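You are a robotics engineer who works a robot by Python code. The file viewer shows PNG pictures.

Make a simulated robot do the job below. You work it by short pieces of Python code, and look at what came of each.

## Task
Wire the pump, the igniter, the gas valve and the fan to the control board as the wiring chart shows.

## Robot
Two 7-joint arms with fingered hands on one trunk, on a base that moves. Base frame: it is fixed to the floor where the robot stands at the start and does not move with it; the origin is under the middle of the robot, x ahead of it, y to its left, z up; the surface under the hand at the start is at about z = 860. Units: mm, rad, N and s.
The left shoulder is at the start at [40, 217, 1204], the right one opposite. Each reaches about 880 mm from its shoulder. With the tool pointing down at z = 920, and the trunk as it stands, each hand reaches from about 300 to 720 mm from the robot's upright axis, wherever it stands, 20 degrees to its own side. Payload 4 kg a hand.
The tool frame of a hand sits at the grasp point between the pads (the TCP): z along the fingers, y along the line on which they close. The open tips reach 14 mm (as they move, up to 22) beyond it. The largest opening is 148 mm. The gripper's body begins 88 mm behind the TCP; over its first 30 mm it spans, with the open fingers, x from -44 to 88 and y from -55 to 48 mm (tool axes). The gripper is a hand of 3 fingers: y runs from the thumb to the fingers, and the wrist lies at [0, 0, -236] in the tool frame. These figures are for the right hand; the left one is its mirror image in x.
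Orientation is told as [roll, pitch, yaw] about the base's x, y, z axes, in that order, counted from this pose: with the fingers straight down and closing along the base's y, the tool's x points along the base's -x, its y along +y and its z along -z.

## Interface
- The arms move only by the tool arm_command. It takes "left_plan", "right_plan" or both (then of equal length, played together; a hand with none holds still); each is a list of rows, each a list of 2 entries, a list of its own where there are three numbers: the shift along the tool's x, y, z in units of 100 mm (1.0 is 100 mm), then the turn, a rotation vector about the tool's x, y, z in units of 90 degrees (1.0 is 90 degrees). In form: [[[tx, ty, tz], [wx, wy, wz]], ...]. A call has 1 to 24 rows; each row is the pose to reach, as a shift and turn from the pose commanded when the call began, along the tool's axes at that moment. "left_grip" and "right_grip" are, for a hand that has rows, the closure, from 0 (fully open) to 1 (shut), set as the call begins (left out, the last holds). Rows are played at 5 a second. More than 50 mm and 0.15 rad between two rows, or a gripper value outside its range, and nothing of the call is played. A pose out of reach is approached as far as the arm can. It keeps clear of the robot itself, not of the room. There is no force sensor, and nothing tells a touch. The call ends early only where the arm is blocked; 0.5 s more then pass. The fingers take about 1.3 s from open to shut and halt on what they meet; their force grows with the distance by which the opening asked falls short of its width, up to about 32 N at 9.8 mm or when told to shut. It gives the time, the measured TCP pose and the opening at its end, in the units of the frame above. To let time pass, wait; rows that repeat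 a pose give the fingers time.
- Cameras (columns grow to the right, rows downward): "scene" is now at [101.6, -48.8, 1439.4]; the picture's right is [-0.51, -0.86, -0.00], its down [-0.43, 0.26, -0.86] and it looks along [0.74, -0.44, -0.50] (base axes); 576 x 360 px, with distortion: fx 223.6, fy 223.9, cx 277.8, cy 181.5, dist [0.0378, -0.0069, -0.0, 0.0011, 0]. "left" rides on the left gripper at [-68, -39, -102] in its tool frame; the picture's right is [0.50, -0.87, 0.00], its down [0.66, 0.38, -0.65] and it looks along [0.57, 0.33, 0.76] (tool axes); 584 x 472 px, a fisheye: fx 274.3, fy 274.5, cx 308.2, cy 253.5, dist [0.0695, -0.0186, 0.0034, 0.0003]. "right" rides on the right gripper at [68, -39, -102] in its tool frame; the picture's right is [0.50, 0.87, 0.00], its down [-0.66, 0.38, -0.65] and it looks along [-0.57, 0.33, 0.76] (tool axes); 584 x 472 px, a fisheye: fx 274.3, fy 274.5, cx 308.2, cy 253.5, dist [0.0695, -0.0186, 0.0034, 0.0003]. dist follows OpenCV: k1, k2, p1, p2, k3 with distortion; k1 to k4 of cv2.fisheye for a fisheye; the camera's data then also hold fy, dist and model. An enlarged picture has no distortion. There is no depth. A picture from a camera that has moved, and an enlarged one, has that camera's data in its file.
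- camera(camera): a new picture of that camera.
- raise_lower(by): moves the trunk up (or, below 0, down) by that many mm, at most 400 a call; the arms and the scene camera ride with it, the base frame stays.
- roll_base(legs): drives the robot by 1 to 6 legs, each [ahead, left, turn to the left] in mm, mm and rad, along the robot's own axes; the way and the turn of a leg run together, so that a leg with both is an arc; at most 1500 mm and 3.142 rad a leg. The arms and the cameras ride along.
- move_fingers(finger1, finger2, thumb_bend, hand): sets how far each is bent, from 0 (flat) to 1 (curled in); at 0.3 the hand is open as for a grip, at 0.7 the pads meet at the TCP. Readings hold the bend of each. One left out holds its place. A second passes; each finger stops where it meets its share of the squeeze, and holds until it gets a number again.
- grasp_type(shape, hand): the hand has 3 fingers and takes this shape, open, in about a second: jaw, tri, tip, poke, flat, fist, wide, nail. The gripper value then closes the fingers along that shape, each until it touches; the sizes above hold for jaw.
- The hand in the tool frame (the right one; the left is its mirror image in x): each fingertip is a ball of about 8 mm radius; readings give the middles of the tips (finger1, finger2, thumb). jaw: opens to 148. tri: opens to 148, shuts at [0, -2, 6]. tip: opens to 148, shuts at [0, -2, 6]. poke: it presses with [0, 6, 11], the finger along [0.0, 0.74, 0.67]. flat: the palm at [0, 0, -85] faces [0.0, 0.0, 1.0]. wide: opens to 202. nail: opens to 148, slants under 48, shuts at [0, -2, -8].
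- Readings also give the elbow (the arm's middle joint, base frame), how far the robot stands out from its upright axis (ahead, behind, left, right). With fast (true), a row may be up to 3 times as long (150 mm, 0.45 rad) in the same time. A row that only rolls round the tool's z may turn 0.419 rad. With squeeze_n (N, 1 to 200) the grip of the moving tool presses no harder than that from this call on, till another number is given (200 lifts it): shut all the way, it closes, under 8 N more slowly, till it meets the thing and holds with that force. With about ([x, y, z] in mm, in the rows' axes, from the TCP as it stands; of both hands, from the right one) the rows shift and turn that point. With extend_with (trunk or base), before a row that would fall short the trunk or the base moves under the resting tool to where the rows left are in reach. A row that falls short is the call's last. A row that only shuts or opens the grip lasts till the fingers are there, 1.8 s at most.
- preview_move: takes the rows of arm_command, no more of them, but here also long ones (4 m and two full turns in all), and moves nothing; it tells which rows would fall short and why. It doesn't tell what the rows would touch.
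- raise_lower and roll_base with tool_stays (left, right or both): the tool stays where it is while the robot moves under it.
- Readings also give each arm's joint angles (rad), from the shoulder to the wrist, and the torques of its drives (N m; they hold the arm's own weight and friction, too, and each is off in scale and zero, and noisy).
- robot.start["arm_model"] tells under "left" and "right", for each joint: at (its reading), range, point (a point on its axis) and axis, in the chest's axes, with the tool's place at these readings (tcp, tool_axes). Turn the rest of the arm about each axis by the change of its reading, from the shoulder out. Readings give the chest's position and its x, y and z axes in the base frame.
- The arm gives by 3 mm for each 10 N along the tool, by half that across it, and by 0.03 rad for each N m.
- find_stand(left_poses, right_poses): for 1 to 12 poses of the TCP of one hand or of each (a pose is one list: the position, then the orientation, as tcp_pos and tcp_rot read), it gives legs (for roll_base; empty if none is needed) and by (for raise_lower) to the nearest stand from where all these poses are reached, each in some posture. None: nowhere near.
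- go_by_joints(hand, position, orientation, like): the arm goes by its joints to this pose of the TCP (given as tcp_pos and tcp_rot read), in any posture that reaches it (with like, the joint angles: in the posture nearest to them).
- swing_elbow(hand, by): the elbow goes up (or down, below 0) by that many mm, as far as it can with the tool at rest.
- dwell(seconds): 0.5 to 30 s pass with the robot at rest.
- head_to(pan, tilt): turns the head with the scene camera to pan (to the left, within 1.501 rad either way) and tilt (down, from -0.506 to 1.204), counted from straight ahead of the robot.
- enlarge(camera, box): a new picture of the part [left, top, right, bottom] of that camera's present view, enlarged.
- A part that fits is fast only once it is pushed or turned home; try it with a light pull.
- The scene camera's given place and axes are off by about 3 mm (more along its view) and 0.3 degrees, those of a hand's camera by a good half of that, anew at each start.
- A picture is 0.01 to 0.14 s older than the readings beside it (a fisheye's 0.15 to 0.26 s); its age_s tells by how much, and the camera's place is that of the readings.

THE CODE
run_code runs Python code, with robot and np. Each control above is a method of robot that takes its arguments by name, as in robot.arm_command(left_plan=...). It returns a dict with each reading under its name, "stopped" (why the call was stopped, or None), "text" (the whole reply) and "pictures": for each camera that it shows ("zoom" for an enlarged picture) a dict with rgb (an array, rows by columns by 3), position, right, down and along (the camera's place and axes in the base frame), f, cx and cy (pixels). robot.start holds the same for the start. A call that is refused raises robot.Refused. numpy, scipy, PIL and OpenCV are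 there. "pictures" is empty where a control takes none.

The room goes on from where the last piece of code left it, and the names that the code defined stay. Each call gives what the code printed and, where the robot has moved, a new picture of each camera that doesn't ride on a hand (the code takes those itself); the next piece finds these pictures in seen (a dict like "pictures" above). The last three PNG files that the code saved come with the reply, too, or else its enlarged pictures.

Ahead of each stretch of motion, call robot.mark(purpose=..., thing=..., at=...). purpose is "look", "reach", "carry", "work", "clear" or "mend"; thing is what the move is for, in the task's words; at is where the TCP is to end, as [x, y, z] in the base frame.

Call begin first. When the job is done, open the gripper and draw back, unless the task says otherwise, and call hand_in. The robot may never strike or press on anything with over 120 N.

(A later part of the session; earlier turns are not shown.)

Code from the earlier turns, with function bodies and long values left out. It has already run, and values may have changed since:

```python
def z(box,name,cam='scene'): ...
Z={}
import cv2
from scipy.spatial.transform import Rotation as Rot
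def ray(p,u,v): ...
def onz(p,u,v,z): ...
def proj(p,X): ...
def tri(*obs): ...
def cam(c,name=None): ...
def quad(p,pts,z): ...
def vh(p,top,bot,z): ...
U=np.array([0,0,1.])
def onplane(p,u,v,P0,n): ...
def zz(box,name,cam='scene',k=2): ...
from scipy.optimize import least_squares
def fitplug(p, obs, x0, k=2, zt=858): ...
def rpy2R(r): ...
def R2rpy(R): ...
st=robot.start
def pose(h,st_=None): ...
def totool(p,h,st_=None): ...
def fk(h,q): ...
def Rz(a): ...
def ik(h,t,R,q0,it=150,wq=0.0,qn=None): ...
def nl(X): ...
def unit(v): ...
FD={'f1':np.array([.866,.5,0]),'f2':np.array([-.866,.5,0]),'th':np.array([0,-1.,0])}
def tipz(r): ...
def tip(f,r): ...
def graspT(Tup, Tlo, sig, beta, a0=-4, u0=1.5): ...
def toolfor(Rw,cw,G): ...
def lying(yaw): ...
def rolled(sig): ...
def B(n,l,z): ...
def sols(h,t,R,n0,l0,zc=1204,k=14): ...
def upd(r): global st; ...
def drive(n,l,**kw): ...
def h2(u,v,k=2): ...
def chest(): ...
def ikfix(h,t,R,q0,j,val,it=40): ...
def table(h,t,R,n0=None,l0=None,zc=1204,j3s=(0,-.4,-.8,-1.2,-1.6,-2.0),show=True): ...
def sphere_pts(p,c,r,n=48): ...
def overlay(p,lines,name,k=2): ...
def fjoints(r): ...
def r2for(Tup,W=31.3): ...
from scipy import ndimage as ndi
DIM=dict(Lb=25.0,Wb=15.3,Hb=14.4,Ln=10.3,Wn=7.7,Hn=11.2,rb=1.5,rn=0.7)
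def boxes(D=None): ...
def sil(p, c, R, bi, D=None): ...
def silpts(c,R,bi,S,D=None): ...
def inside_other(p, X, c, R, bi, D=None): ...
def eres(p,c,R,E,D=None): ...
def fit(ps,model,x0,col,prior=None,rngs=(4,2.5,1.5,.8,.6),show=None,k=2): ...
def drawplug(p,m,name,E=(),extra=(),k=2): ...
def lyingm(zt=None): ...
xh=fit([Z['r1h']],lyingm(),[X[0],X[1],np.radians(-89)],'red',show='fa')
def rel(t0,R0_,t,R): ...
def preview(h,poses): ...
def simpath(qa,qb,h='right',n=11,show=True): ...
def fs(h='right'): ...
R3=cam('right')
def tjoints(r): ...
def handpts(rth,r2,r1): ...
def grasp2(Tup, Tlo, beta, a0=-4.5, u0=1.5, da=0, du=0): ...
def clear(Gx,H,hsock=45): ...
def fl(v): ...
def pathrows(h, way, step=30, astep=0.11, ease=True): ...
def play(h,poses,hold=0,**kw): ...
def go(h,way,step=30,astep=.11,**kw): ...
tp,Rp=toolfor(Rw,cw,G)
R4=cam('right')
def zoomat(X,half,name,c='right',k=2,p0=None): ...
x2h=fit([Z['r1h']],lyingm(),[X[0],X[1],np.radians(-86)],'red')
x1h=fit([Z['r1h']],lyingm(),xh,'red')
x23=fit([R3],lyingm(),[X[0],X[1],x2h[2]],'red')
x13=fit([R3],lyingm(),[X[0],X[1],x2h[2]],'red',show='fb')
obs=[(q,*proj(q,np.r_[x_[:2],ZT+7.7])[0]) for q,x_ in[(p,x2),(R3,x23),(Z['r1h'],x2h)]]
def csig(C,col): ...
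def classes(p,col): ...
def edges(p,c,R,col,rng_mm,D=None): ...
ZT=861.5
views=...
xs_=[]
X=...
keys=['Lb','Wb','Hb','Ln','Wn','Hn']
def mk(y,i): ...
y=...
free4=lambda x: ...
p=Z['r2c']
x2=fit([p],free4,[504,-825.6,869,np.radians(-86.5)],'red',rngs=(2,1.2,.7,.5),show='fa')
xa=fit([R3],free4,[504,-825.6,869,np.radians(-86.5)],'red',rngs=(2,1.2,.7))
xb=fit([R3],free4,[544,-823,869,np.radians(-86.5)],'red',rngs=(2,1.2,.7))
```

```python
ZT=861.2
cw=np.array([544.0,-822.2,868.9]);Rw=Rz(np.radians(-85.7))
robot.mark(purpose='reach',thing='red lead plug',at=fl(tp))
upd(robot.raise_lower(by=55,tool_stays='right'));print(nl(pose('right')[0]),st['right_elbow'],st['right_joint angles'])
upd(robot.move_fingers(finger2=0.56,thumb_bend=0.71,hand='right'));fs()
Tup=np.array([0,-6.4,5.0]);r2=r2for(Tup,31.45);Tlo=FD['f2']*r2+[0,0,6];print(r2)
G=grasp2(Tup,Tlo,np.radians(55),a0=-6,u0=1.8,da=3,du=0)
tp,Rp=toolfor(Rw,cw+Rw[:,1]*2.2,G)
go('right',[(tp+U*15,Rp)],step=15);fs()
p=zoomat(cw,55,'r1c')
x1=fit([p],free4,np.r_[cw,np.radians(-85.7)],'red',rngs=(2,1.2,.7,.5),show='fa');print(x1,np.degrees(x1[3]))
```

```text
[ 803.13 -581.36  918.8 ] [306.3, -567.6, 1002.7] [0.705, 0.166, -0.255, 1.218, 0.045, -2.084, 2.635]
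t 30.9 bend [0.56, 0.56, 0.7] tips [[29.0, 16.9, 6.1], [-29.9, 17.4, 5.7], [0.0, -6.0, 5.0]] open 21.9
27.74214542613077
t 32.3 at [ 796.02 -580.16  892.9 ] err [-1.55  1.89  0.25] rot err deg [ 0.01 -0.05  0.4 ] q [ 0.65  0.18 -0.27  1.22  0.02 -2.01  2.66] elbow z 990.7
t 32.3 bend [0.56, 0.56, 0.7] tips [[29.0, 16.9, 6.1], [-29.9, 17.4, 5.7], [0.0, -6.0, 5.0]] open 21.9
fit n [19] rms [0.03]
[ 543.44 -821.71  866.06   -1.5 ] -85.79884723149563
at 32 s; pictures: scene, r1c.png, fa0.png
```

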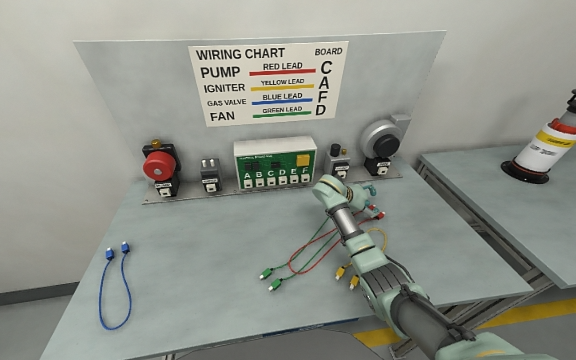

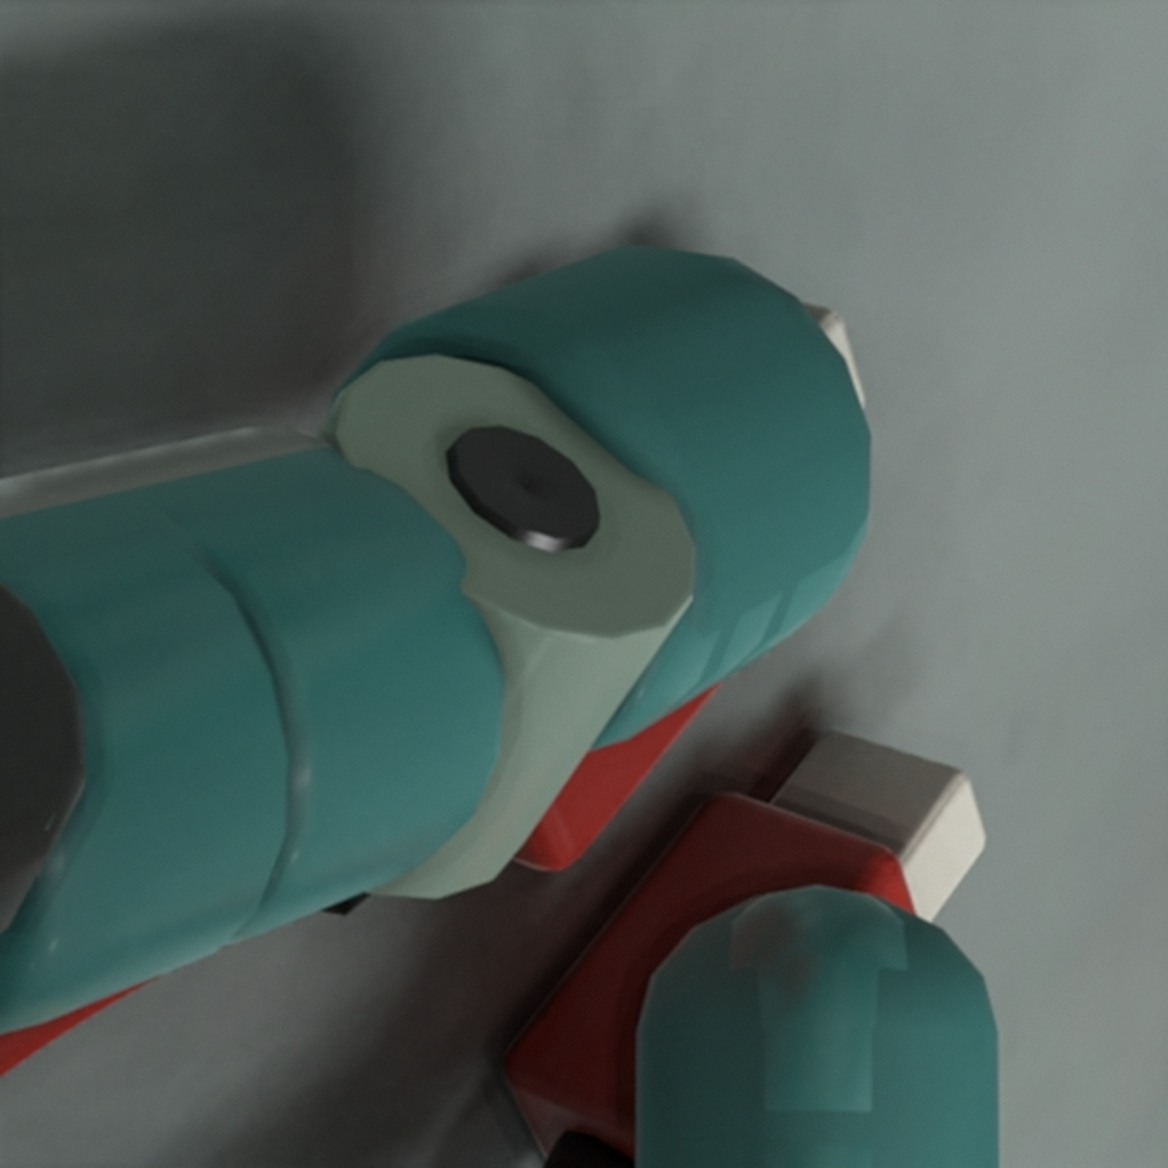

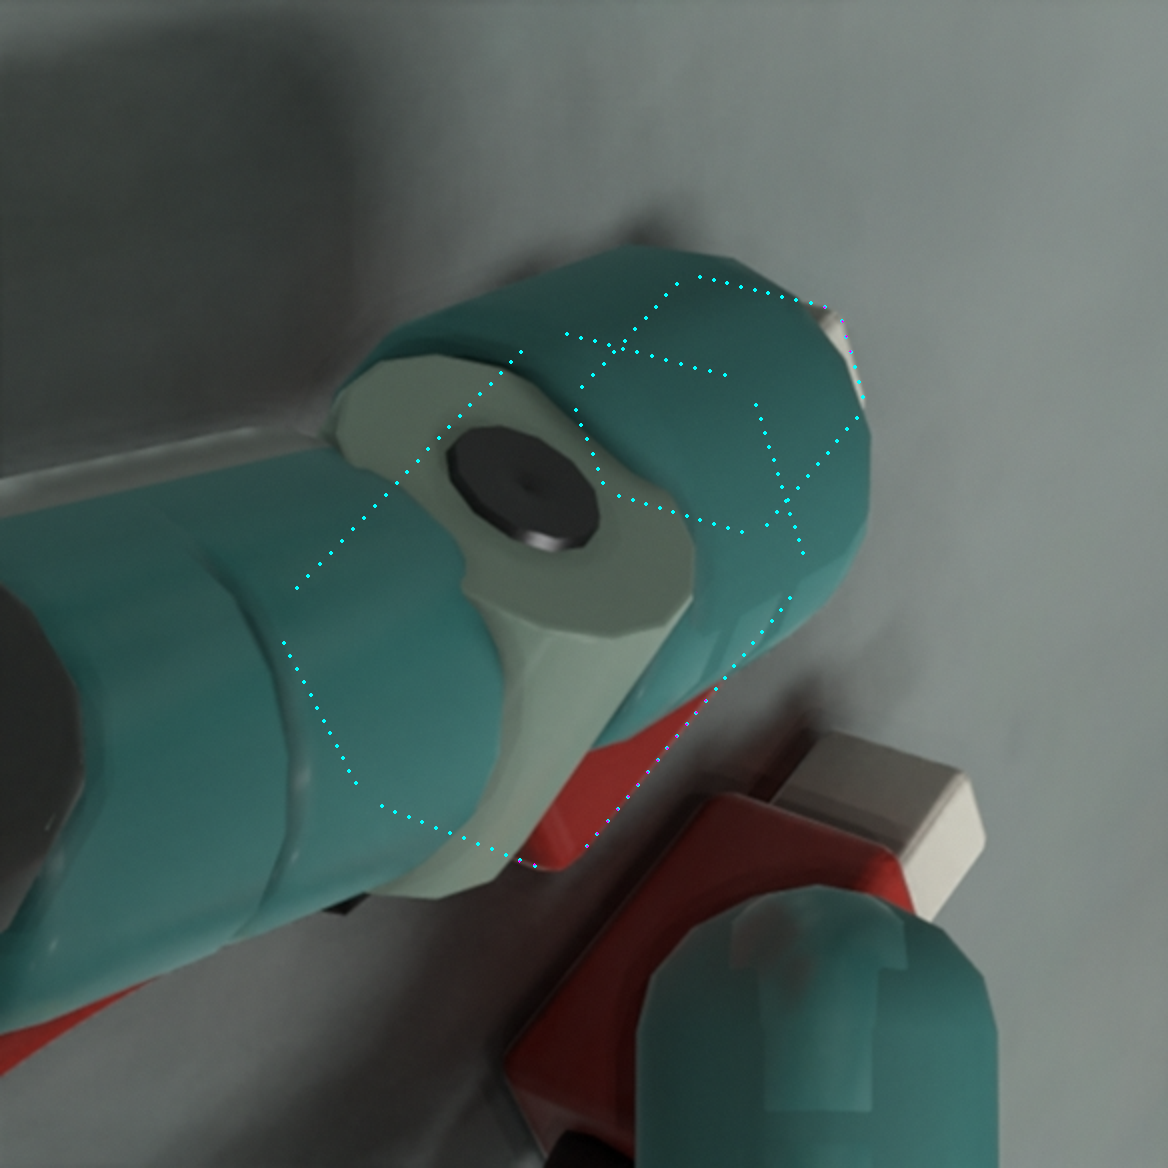

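```python
p=zoomat(cw+[-12,0,0],62,'r1c');print(p['age_s'],p['position'],totool(p,'right')['position'])
x1=fit([p],free4,np.r_[cw,np.radians(-85.7)],'red',rngs=(2,1.2,.7,.5),show='fa');print(x1,np.degrees(x1[3]))
x2b=fit([p],free4,x2,'red',rngs=(3,2,1.2,.7,.5),show='fb');print(x2b,np.degrees(x2b[3]))
print(pose('right')[0],tp+U*15)
```

```text
0.172 [ 638.8 -741.9  959.7] [ 68.36 -40.06 -99.62]
fit n [19] rms [0.02]
[ 543.46 -821.69  866.14   -1.5 ] -85.8969051972484
fit n [59] rms [0.13]
[ 503.65 -824.65  866.1    -1.49] -85.1824661381253
[ 556.7 -812.6  892.9] [ 557.53 -814.9   892.65]
at 32 s; pictures: r1c.png, fa0.png, fb0.png
```

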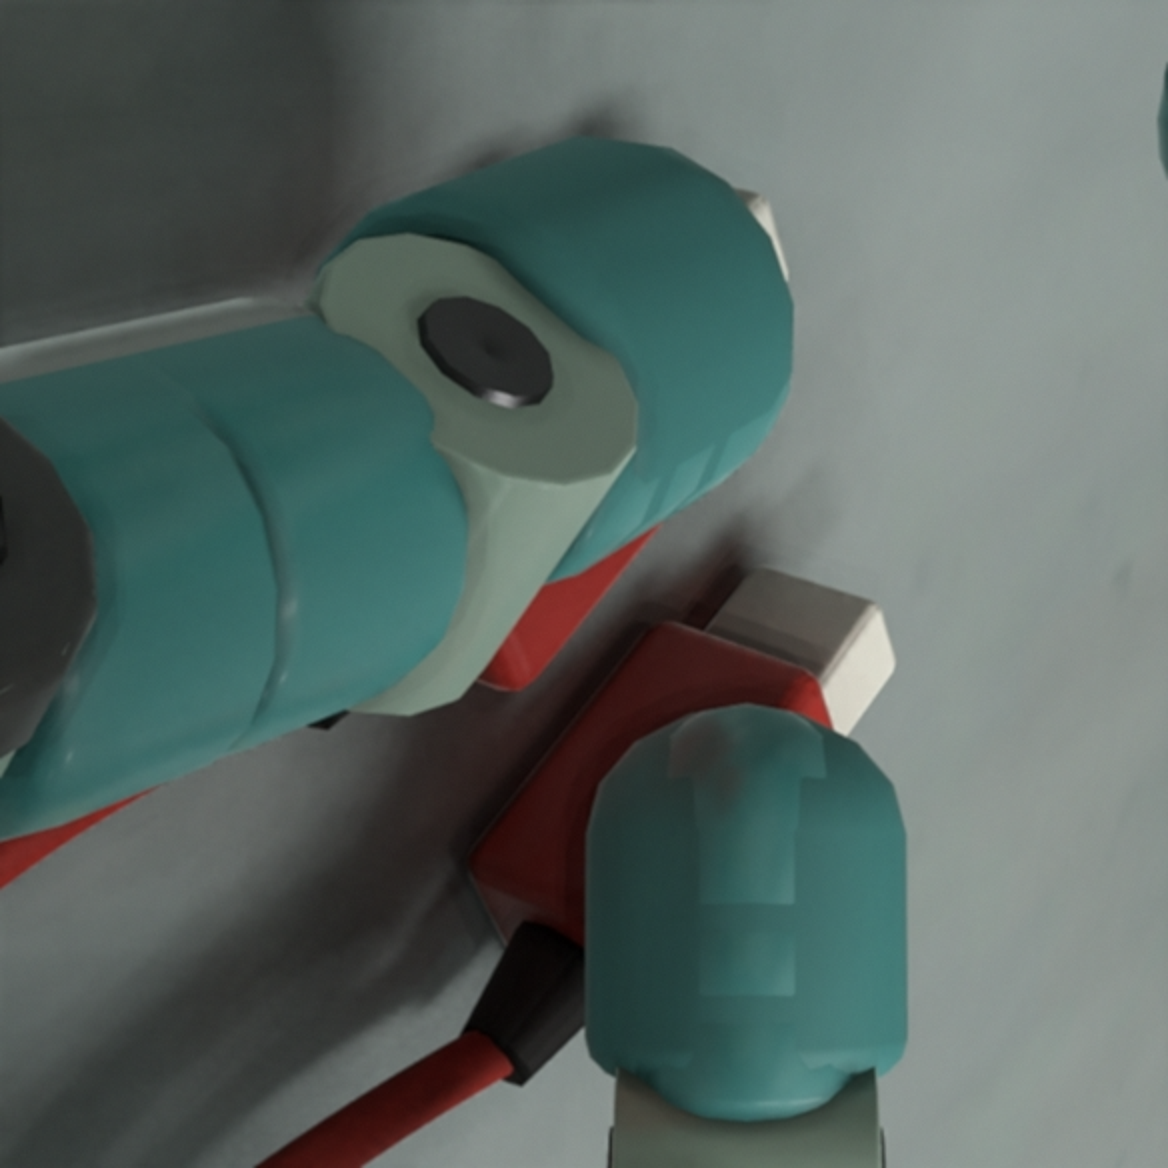

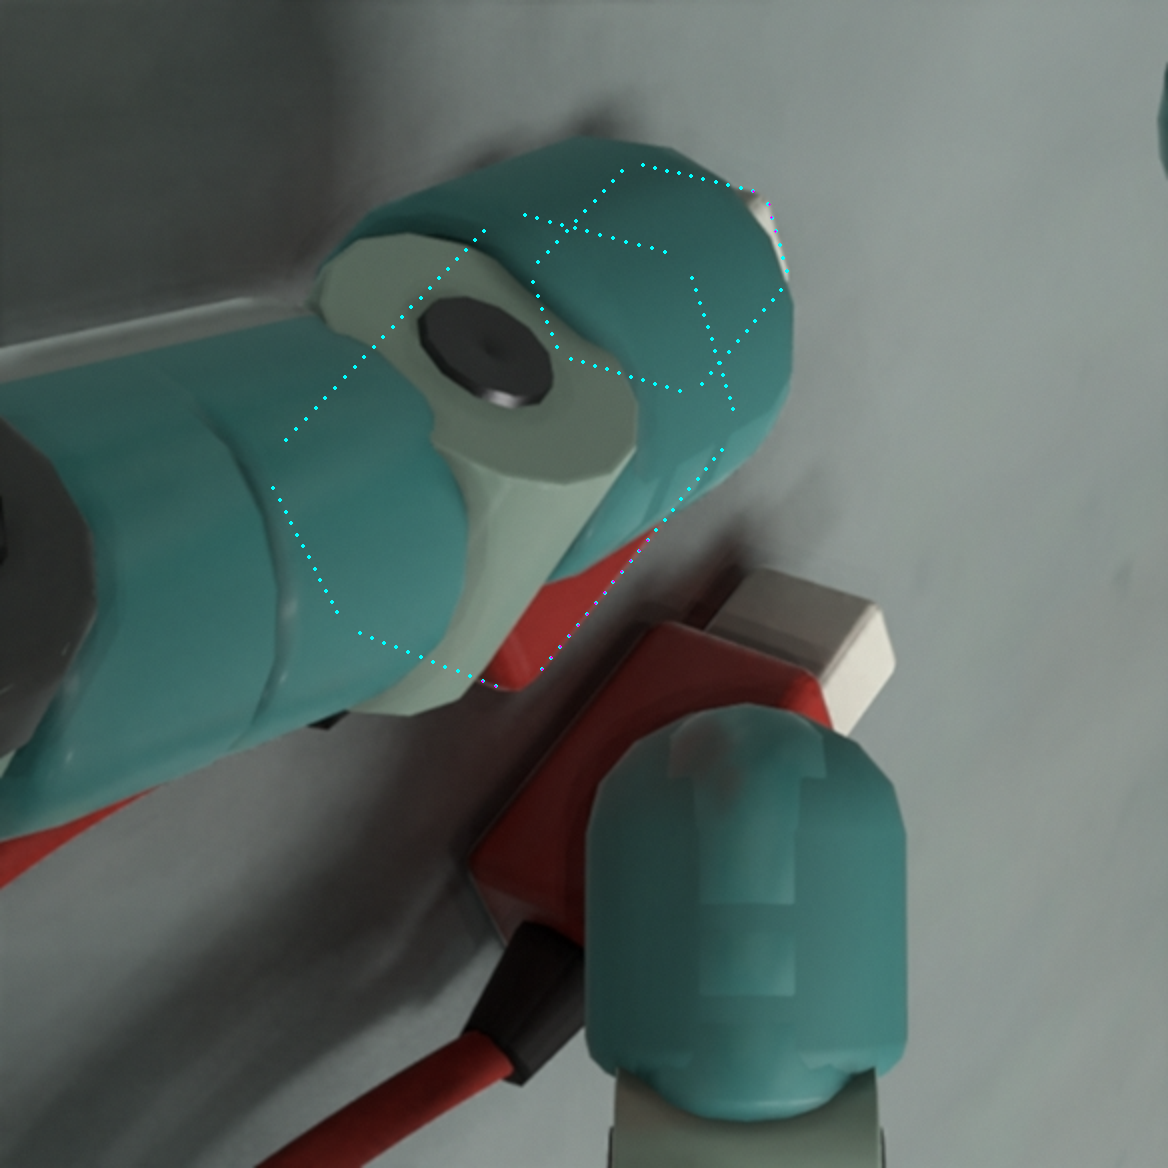

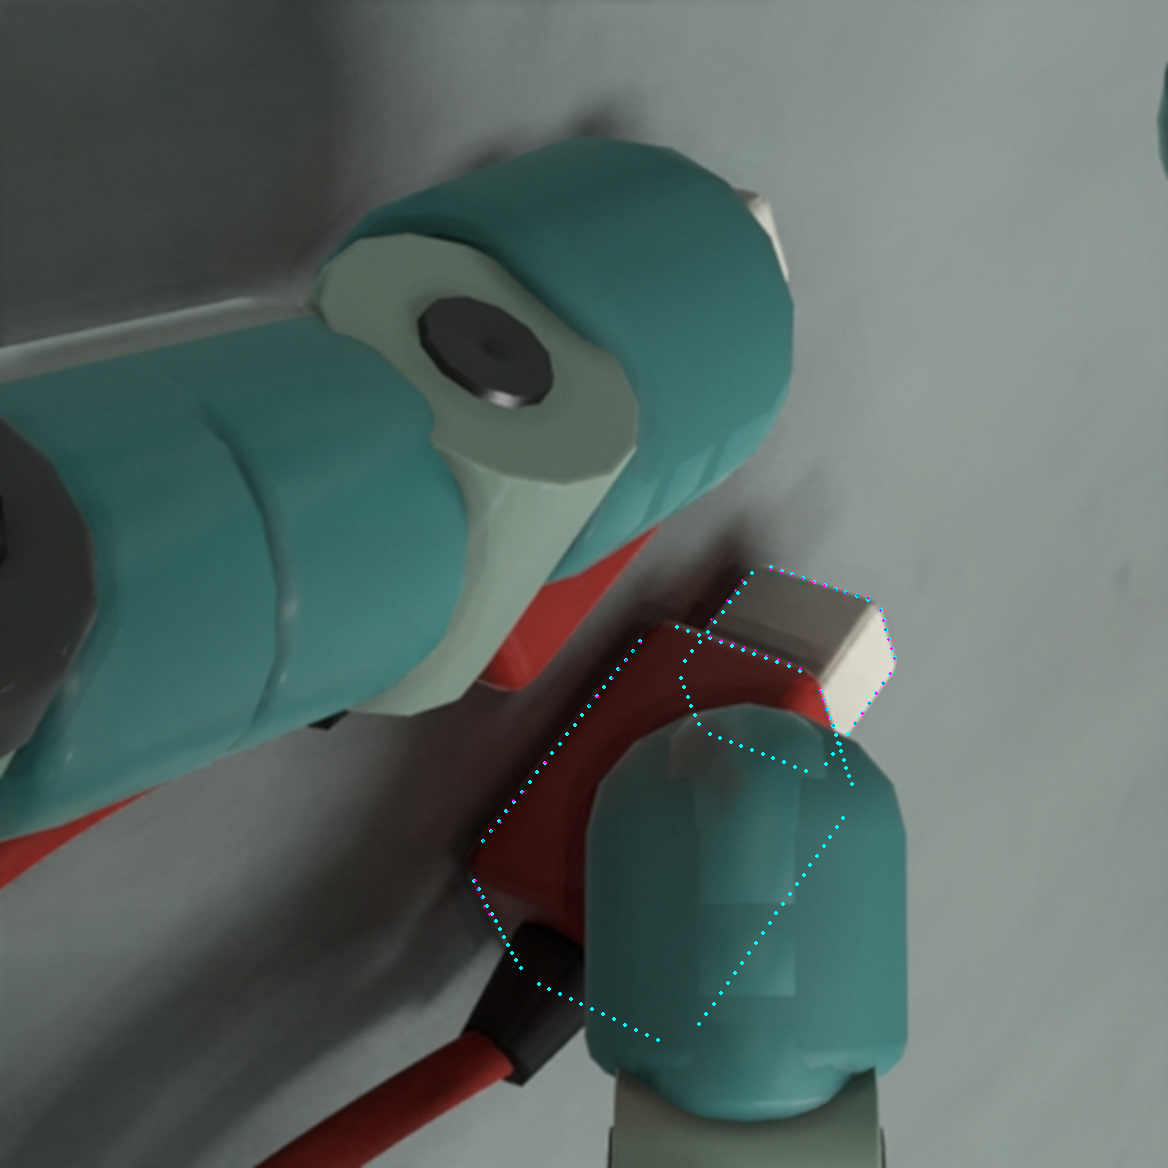

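```python
CT={'right':np.array([68,-39.2,-102.])}
al=unit([-.567,.3273,.756]);rt=np.array([.5,.866,0]);rt=unit(rt-al*(rt@al));CR={'right':np.c_[rt,np.cross(al,rt),al]}
def ptool(p,h='right'):
    q={k:v for k,v in p.items()};q['position']=CT[h].copy();q['right'],q['down'],q['along']=CR[h].T.copy();return q
def posecam(p,h='right'):
    M=np.c_[p['right'],p['down'],p['along']];u_,_,v_=np.linalg.svd(M);R=u_@v_@CR[h].T;return p['position']-R@CT[h],R
def sync(p,h='right'):
    # take the pose that goes with this picture as the present pose
    t,R=posecam(p,h);st[h+'_tcp_pos']=fl(t);st[h+'_tcp_rot']=fl(R2rpy(R))
print(posecam(p)[0]-pose('right')[0],np.degrees(Rot.from_matrix(posecam(p)[1]@pose('right')[1].T).as_rotvec()))
sync(p)
cw=np.array([543.5,-821.75,866.1]);Rw=Rz(np.radians(-85.6))
tp,Rp=toolfor(Rw,cw+Rw[:,1]*2.2,G);print(tp-pose('right')[0])
go('right',[(tp*[1,1,0]+U*(tp[2]+13),Rp),(tp,Rp)],step=7);fs()
p=zoomat(cw+[-5,0,0],55,'r1d')
x1=fit([p],free4,np.r_[cw,np.radians(-85.7)],'red',rngs=(2,1.2,.7,.5),show='fa');print(x1,np.degrees(x1[3]))
def tipsinplug(p,c,R,h='right'):
    t,Rt_=posecam(p,h);return (np.array(st[h+'_fingertips'])@Rt_.T+t-c)@R
print(tipsinplug(p,x1[:3],Rz(x1[3])))
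```

```text
[ 0.65 -1.93 -1.43] [-0.16  0.06 -0.  ]
[ -0.34   0.11 -16.62]
t 33.6 at [ 797.19 -580.17  877.8 ] err [0.26 1.6  2.95] rot err deg [-0.1   0.07 -0.47] q [ 0.65  0.17 -0.28  1.16 -0.   -1.97  2.69] elbow z 987.9
t 33.6 bend [0.56, 0.56, 0.7] tips [[29.0, 16.9, 6.1], [-29.9, 17.4, 5.7], [0.0, -6.0, 5.0]] open 21.9
fit n [64] rms [0.07]
[ 544.36 -820.98  868.92   -1.5 ] -85.75277277434414
[[ 18.75  23.8   31.99]
 [ -8.62 -19.06   2.26]
 [ -3.7   18.59   3.08]]
at 34 s; pictures: scene, r1d.png, fa0.png
```

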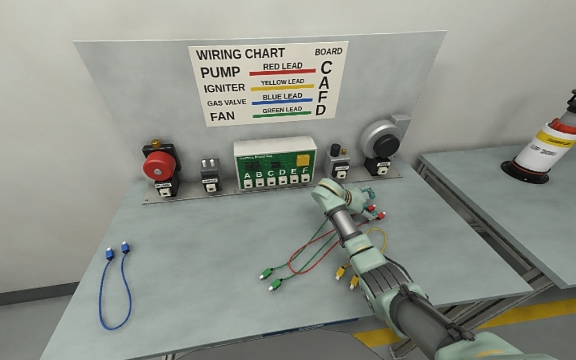

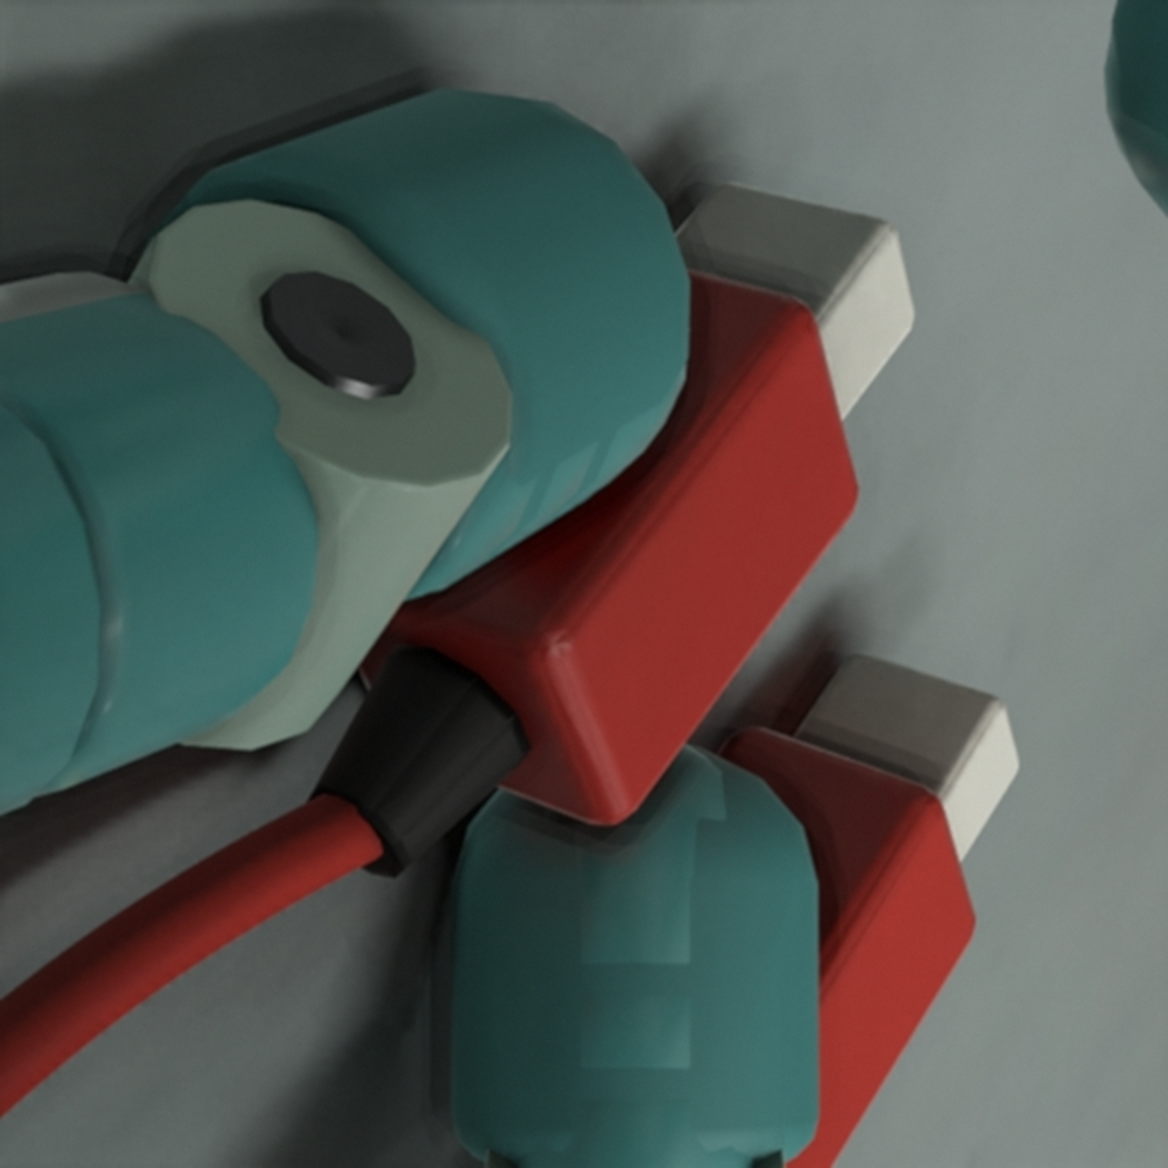

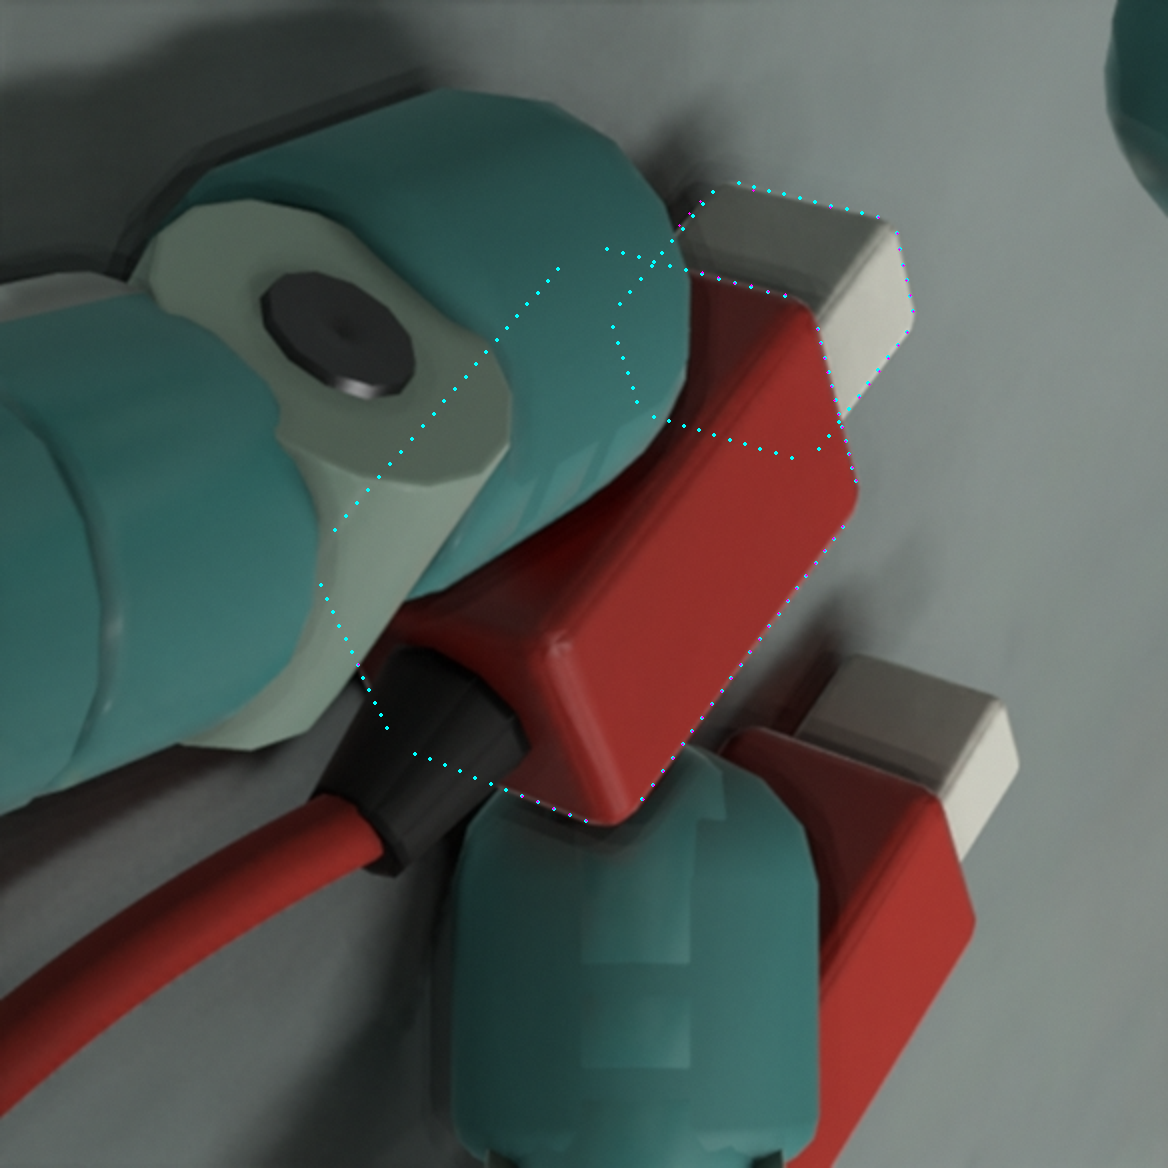

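```python
sync(p);t,R=pose('right')
play('right',[(t+Rw@np.array([1.2,-.8,-.6]),R)])
upd(robot.move_fingers(finger2=0.68,hand='right'));fs()
free6=lambda R0_:(lambda x:(np.array(x[:3]),Rot.from_rotvec(x[3:6]).as_matrix()@R0_))
def inhand(col,G0,name='ih',h='right',half=58,rngs=(3,2,1.2,.7,.5),sig=(3,3,3,.1,.1,.1)):
    p0=ptool(robot.camera(camera=h)['pictures'][h],h)
    p=ptool(zoomat(G0[1]+G0[0][:,0]*4,half,name+'raw',h,p0=p0),h)
    x=fit([p],free6(G0[0]),np.r_[G0[1],0,0,0],col,rngs=rngs,show=name,prior=lambda y:np.r_[y[:3]-G0[1],y[3:]]/np.array(sig)*.1)
    c,R=free6(G0[0])(x);print('plug in tool',c,'turn (plug axes, deg)',np.degrees(G0[0].T@x[3:]),'\ntips in plug\n',(np.array(st[h+'_fingertips'])-c)@R)
    return (R,c)
G1=inhand('red',G)
```

```text
t 34.4 at [ 796.12 -581.93  876.  ] err [-2.34  0.46 -2.1 ] rot err deg [-0.08  0.04 -0.09] q [ 0.65  0.18 -0.28  1.16 -0.   -1.96  2.69] elbow z 990.5
t 35.9 bend [0.56, 0.6, 0.71] tips [[29.0, 16.9, 6.1], [-18.4, 11.6, 11.4], [0.0, -6.0, 5.0]] open 21.8
fit n [59] rms [0.07]
plug in tool [-9.67  3.74 11.33] turn (plug axes, deg) [ 4.11  0.3  11.98] 
tips in plug
 [[ 22.02  17.54  30.05]
 [ -3.55 -11.12   1.29]
 [ -1.1   15.02   1.32]]
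at 36 s; pictures: scene, ihraw.png, ih0.png
```

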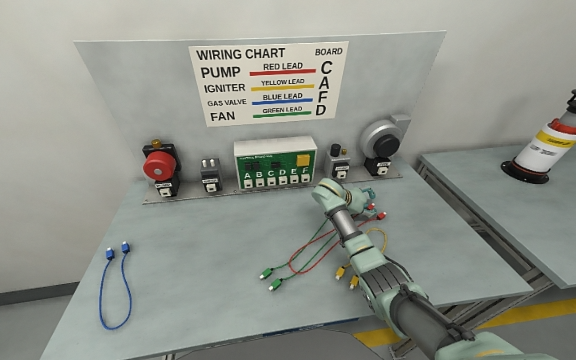

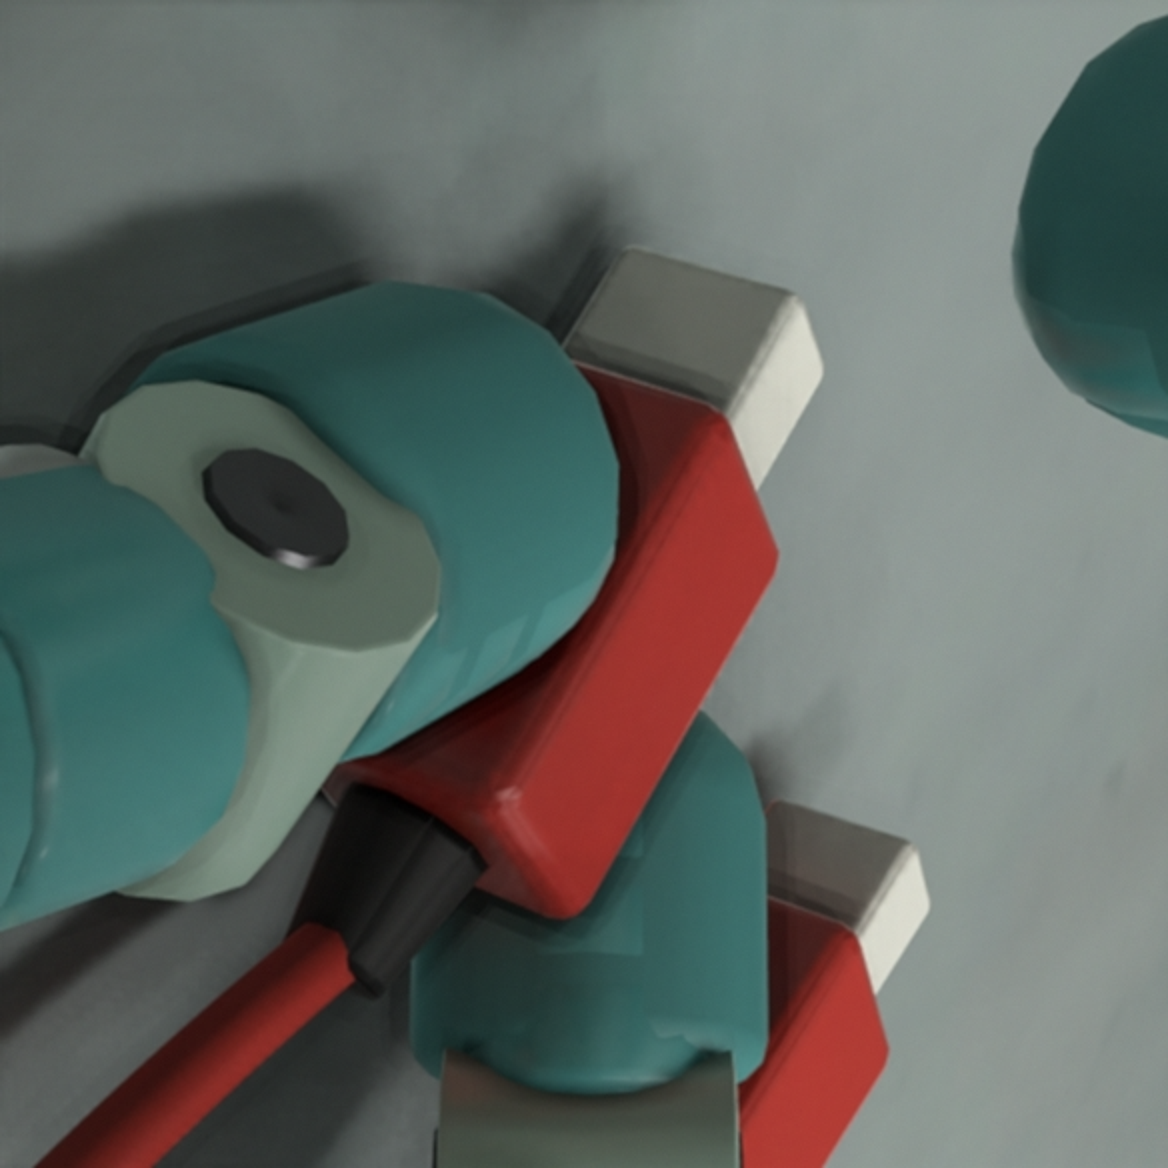

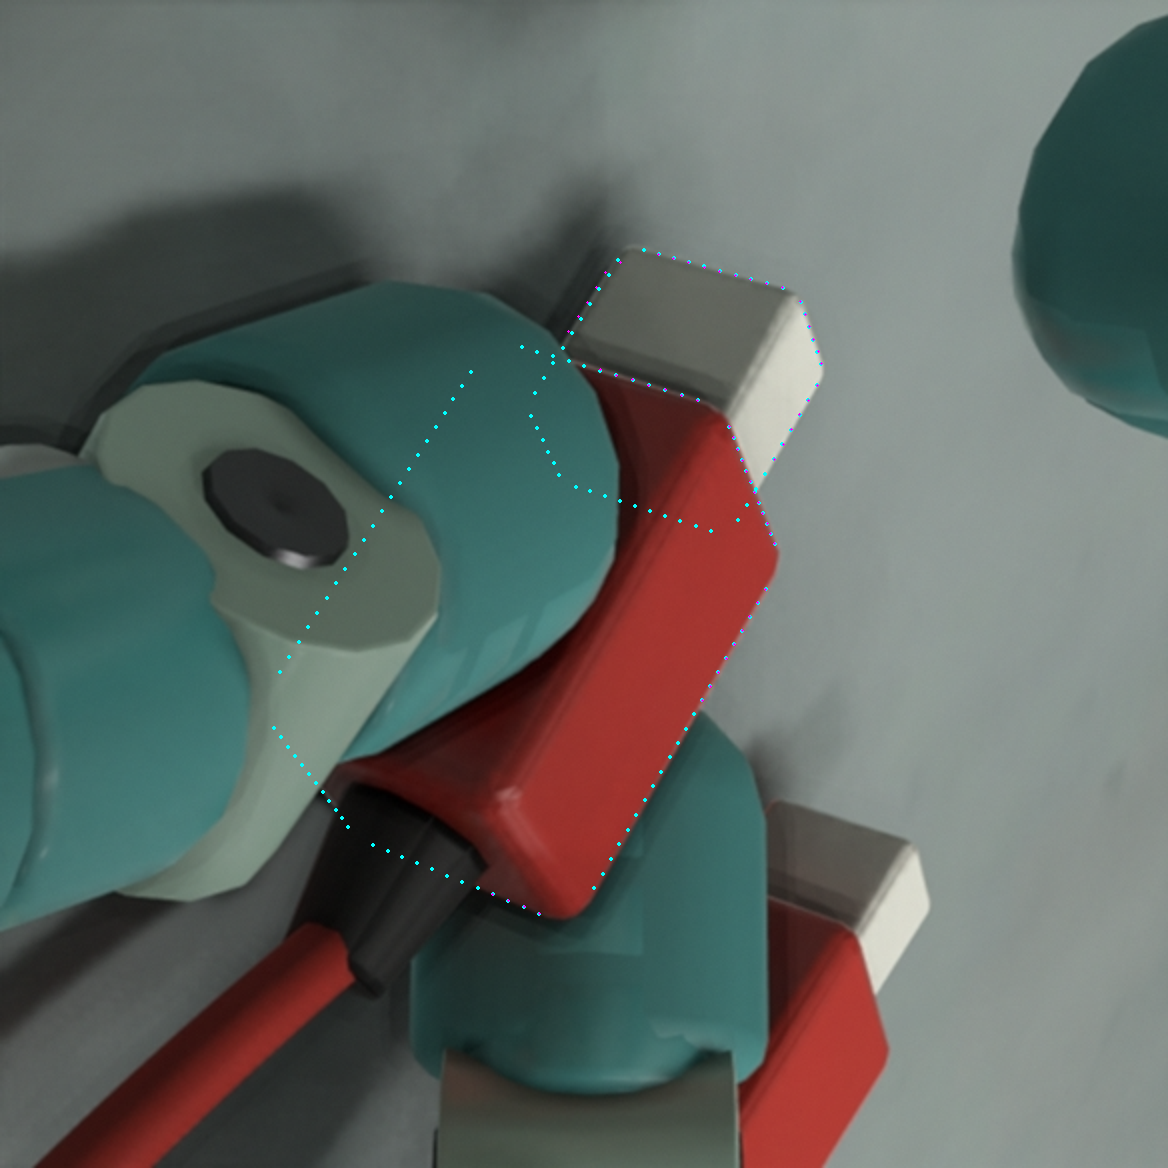

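```python
def f1clear(Gx,rs=(13,17,20,23,26,29,33)):
    print('wrist elevation %.1f, lean %.1f'%(np.degrees(np.arcsin(-Gx[0][2,1])),np.degrees(np.arctan2(Gx[0][2,0],-Gx[0][2,2]))))
    for r1 in rs:
        J=fjoints(r1);out=[]
        for (r,z_),rad in zip(J[1:],(10.5,9,8.5)):
            c=Gx[0].T@(FD['f1']*r+[0,0,z_]-Gx[1])
            hs=[np.linalg.norm(np.maximum([12.6-c[0],abs(c[1])-13,abs(c[2]-45*k)-15],0))-rad for k in(0,1)]
            out.append((26.6-c[0]-rad,hs[0],hs[1]))
        print(r1,'tip',c,'face, own, next housing',np.min(out,0))
f1clear(G1)
for b,a in((0,-3),(0,-4.5)):
    f1clear((G1[0],G1[1]-G1[0][:,0]*a))
```

```text
wrist elevation 18.4, lean 54.3
13 tip [ 9.08 13.31 14.64] face, own, next housing [ 9.02 -4.96  4.47]
17 tip [11.58 14.17 17.64] face, own, next housing [ 6.52 -5.44  3.88]
20 tip [13.46 14.81 19.88] face, own, next housing [ 4.64 -3.29  1.78]
23 tip [15.34 15.45 22.13] face, own, next housing [ 2.76 -0.96 -0.26]
26 tip [17.22 16.09 24.38] face, own, next housing [ 0.88  1.38 -2.09]
29 tip [19.1  16.73 26.63] face, own, next housing [-1.    3.71 -3.48]
33 tip [21.61 17.58 29.63] face, own, next housing [-3.51  6.83 -3.9 ]
wrist elevation 18.4, lean 54.3
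13 tip [ 6.08 13.31 14.64] face, own, next housing [12.02 -1.97  6.67]
17 tip [ 8.58 14.17 17.64] face, own, next housing [ 9.52 -3.56  4.55]
20 tip [10.46 14.81 19.88] face, own, next housing [ 7.64 -2.87  2.  ]
23 tip [12.34 15.45 22.13] face, own, next housing [ 5.76 -0.95 -0.26]
26 tip [14.22 16.09 24.38] face, own, next housing [ 3.88  1.38 -2.09]
29 tip [16.1  16.73 26.63] face, own, next housing [ 2.    3.71 -3.48]
33 tip [18.61 17.58 29.63] face, own, next housing [-0.51  6.83 -3.9 ]
wrist elevation 18.4, lean 54.3
13 tip [ 4.58 13.31 14.64] face, own, next housing [13.52 -0.47  7.86]
17 tip [ 7.08 14.17 17.64] face, own, next housing [11.02 -2.28  5.09]
20 tip [ 8.96 14.81 19.88] face, own, next housing [ 9.14 -2.15  2.4 ]
23 tip [10.84 15.45 22.13] face, own, next housing [ 7.26 -0.76 -0.08]
26 tip [12.72 16.09 24.38] face, own, next housing [ 5.38  1.38 -2.09]
29 tip [14.6  16.73 26.63] face, own, next housing [ 3.5   3.71 -3.48]
33 tip [17.11 17.58 29.63] face, own, next housing [ 0.99  6.83 -3.9 ]
at 36 s; pictures: none, as the robot has not moved
```

```python
ti,Ri=toolfor(rolled(1),B(928-22.7-25,-251,904),G1)
robot.mark(purpose='carry',thing='red lead plug to board socket C',at=fl(ti))
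t,R=pose('right')
go('right',[(t+U*50,R)],step=12);fs()
G2=inhand('red',G1)
```

```text
t 37.6 at [ 795.9 -583.7  926.4] err [-1.3  -1.42 -0.3 ] rot err deg [ 0.2  -0.04  0.06] q [ 0.68  0.17 -0.23  1.29  0.04 -2.09  2.63] elbow z 997.3
t 37.6 bend [0.56, 0.59, 0.72] tips [[29.0, 16.9, 6.1], [-23.8, 7.7, 12.6], [-0.7, -4.9, 4.1]] open 21.1
fit n [49] rms [0.04]
plug in tool [-11.38   1.27  12.72] turn (plug axes, deg) [ 14.9    0.42 -14.83] 
tips in plug
 [[ 16.03  30.37  27.18]
 [ -2.82 -13.55   2.07]
 [ -5.19  14.     1.82]]
at 38 s; pictures: scene, ihraw.png, ih0.png
```

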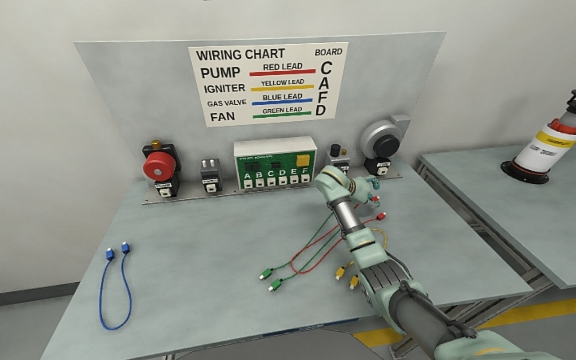

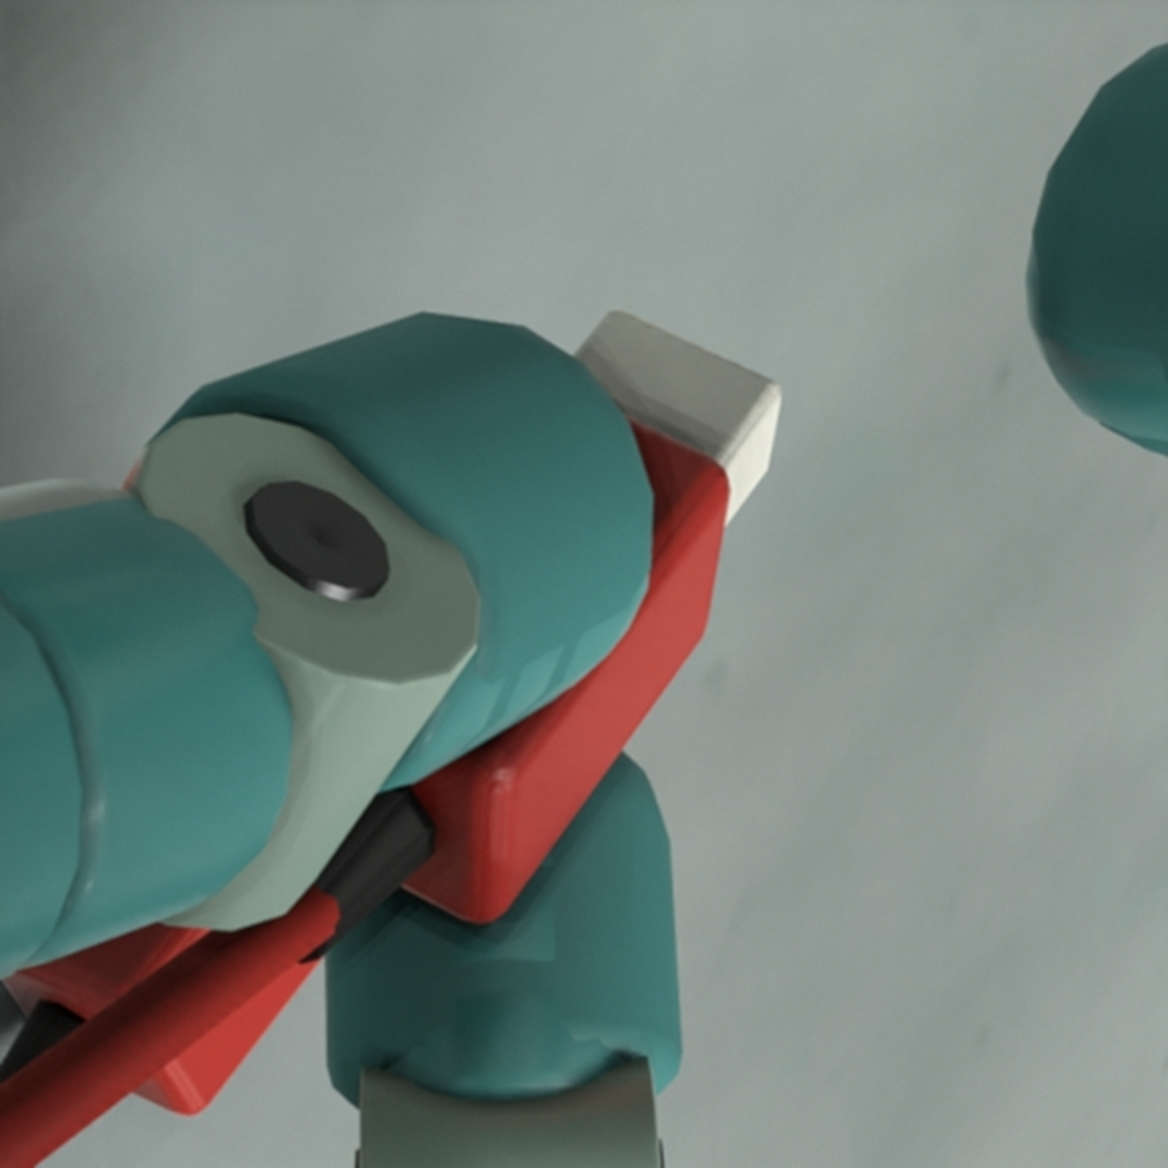

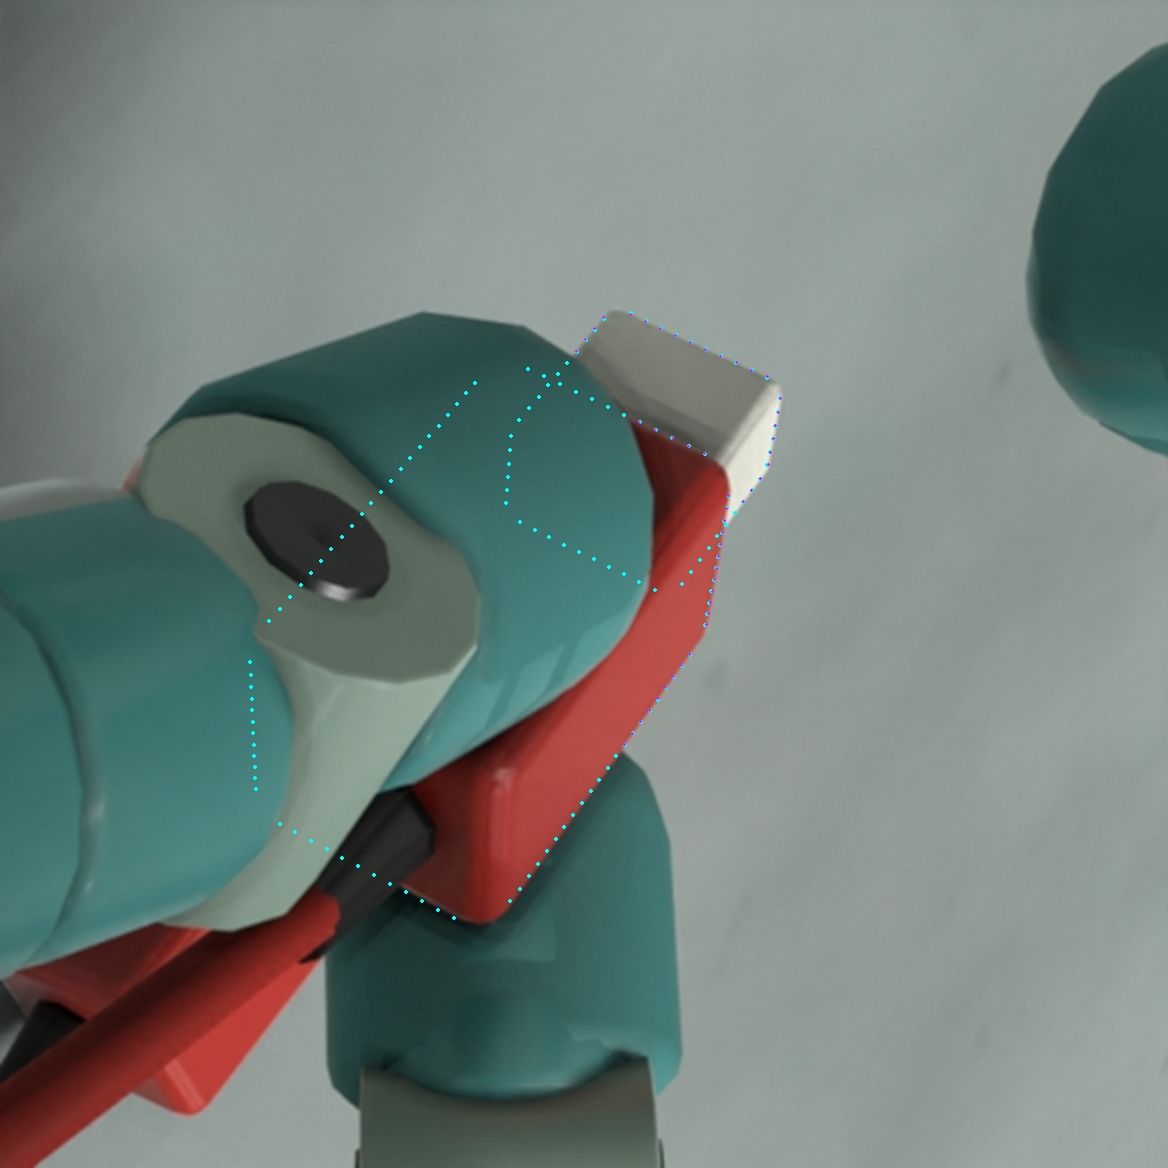

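```python
f1clear(G2,(26,33.6))
upd(robot.dwell(seconds=1.0));fs()
G3=inhand('red',G2)
```

```text
wrist elevation 13.9, lean 60.7
26 tip [11.98 26.36 22.21] face, own, next housing [6.12 6.69 6.98]
33.6 tip [15.95 30.52 27.17] face, own, next housing [ 2.15 12.84  9.25]
t 38.6 bend [0.56, 0.59, 0.7] tips [[29.0, 16.9, 6.1], [-23.0, 8.5, 12.4], [0.4, -4.6, 5.4]] open 21.3
fit n [46] rms [0.04]
plug in tool [-11.38   1.33  13.29] turn (plug axes, deg) [ 0.12  0.67 -0.24] 
tips in plug
 [[ 15.08  30.66  27.52]
 [ -2.87 -12.97   3.27]
 [ -4.13  14.68   1.9 ]]
at 39 s; pictures: scene, ihraw.png, ih0.png
```

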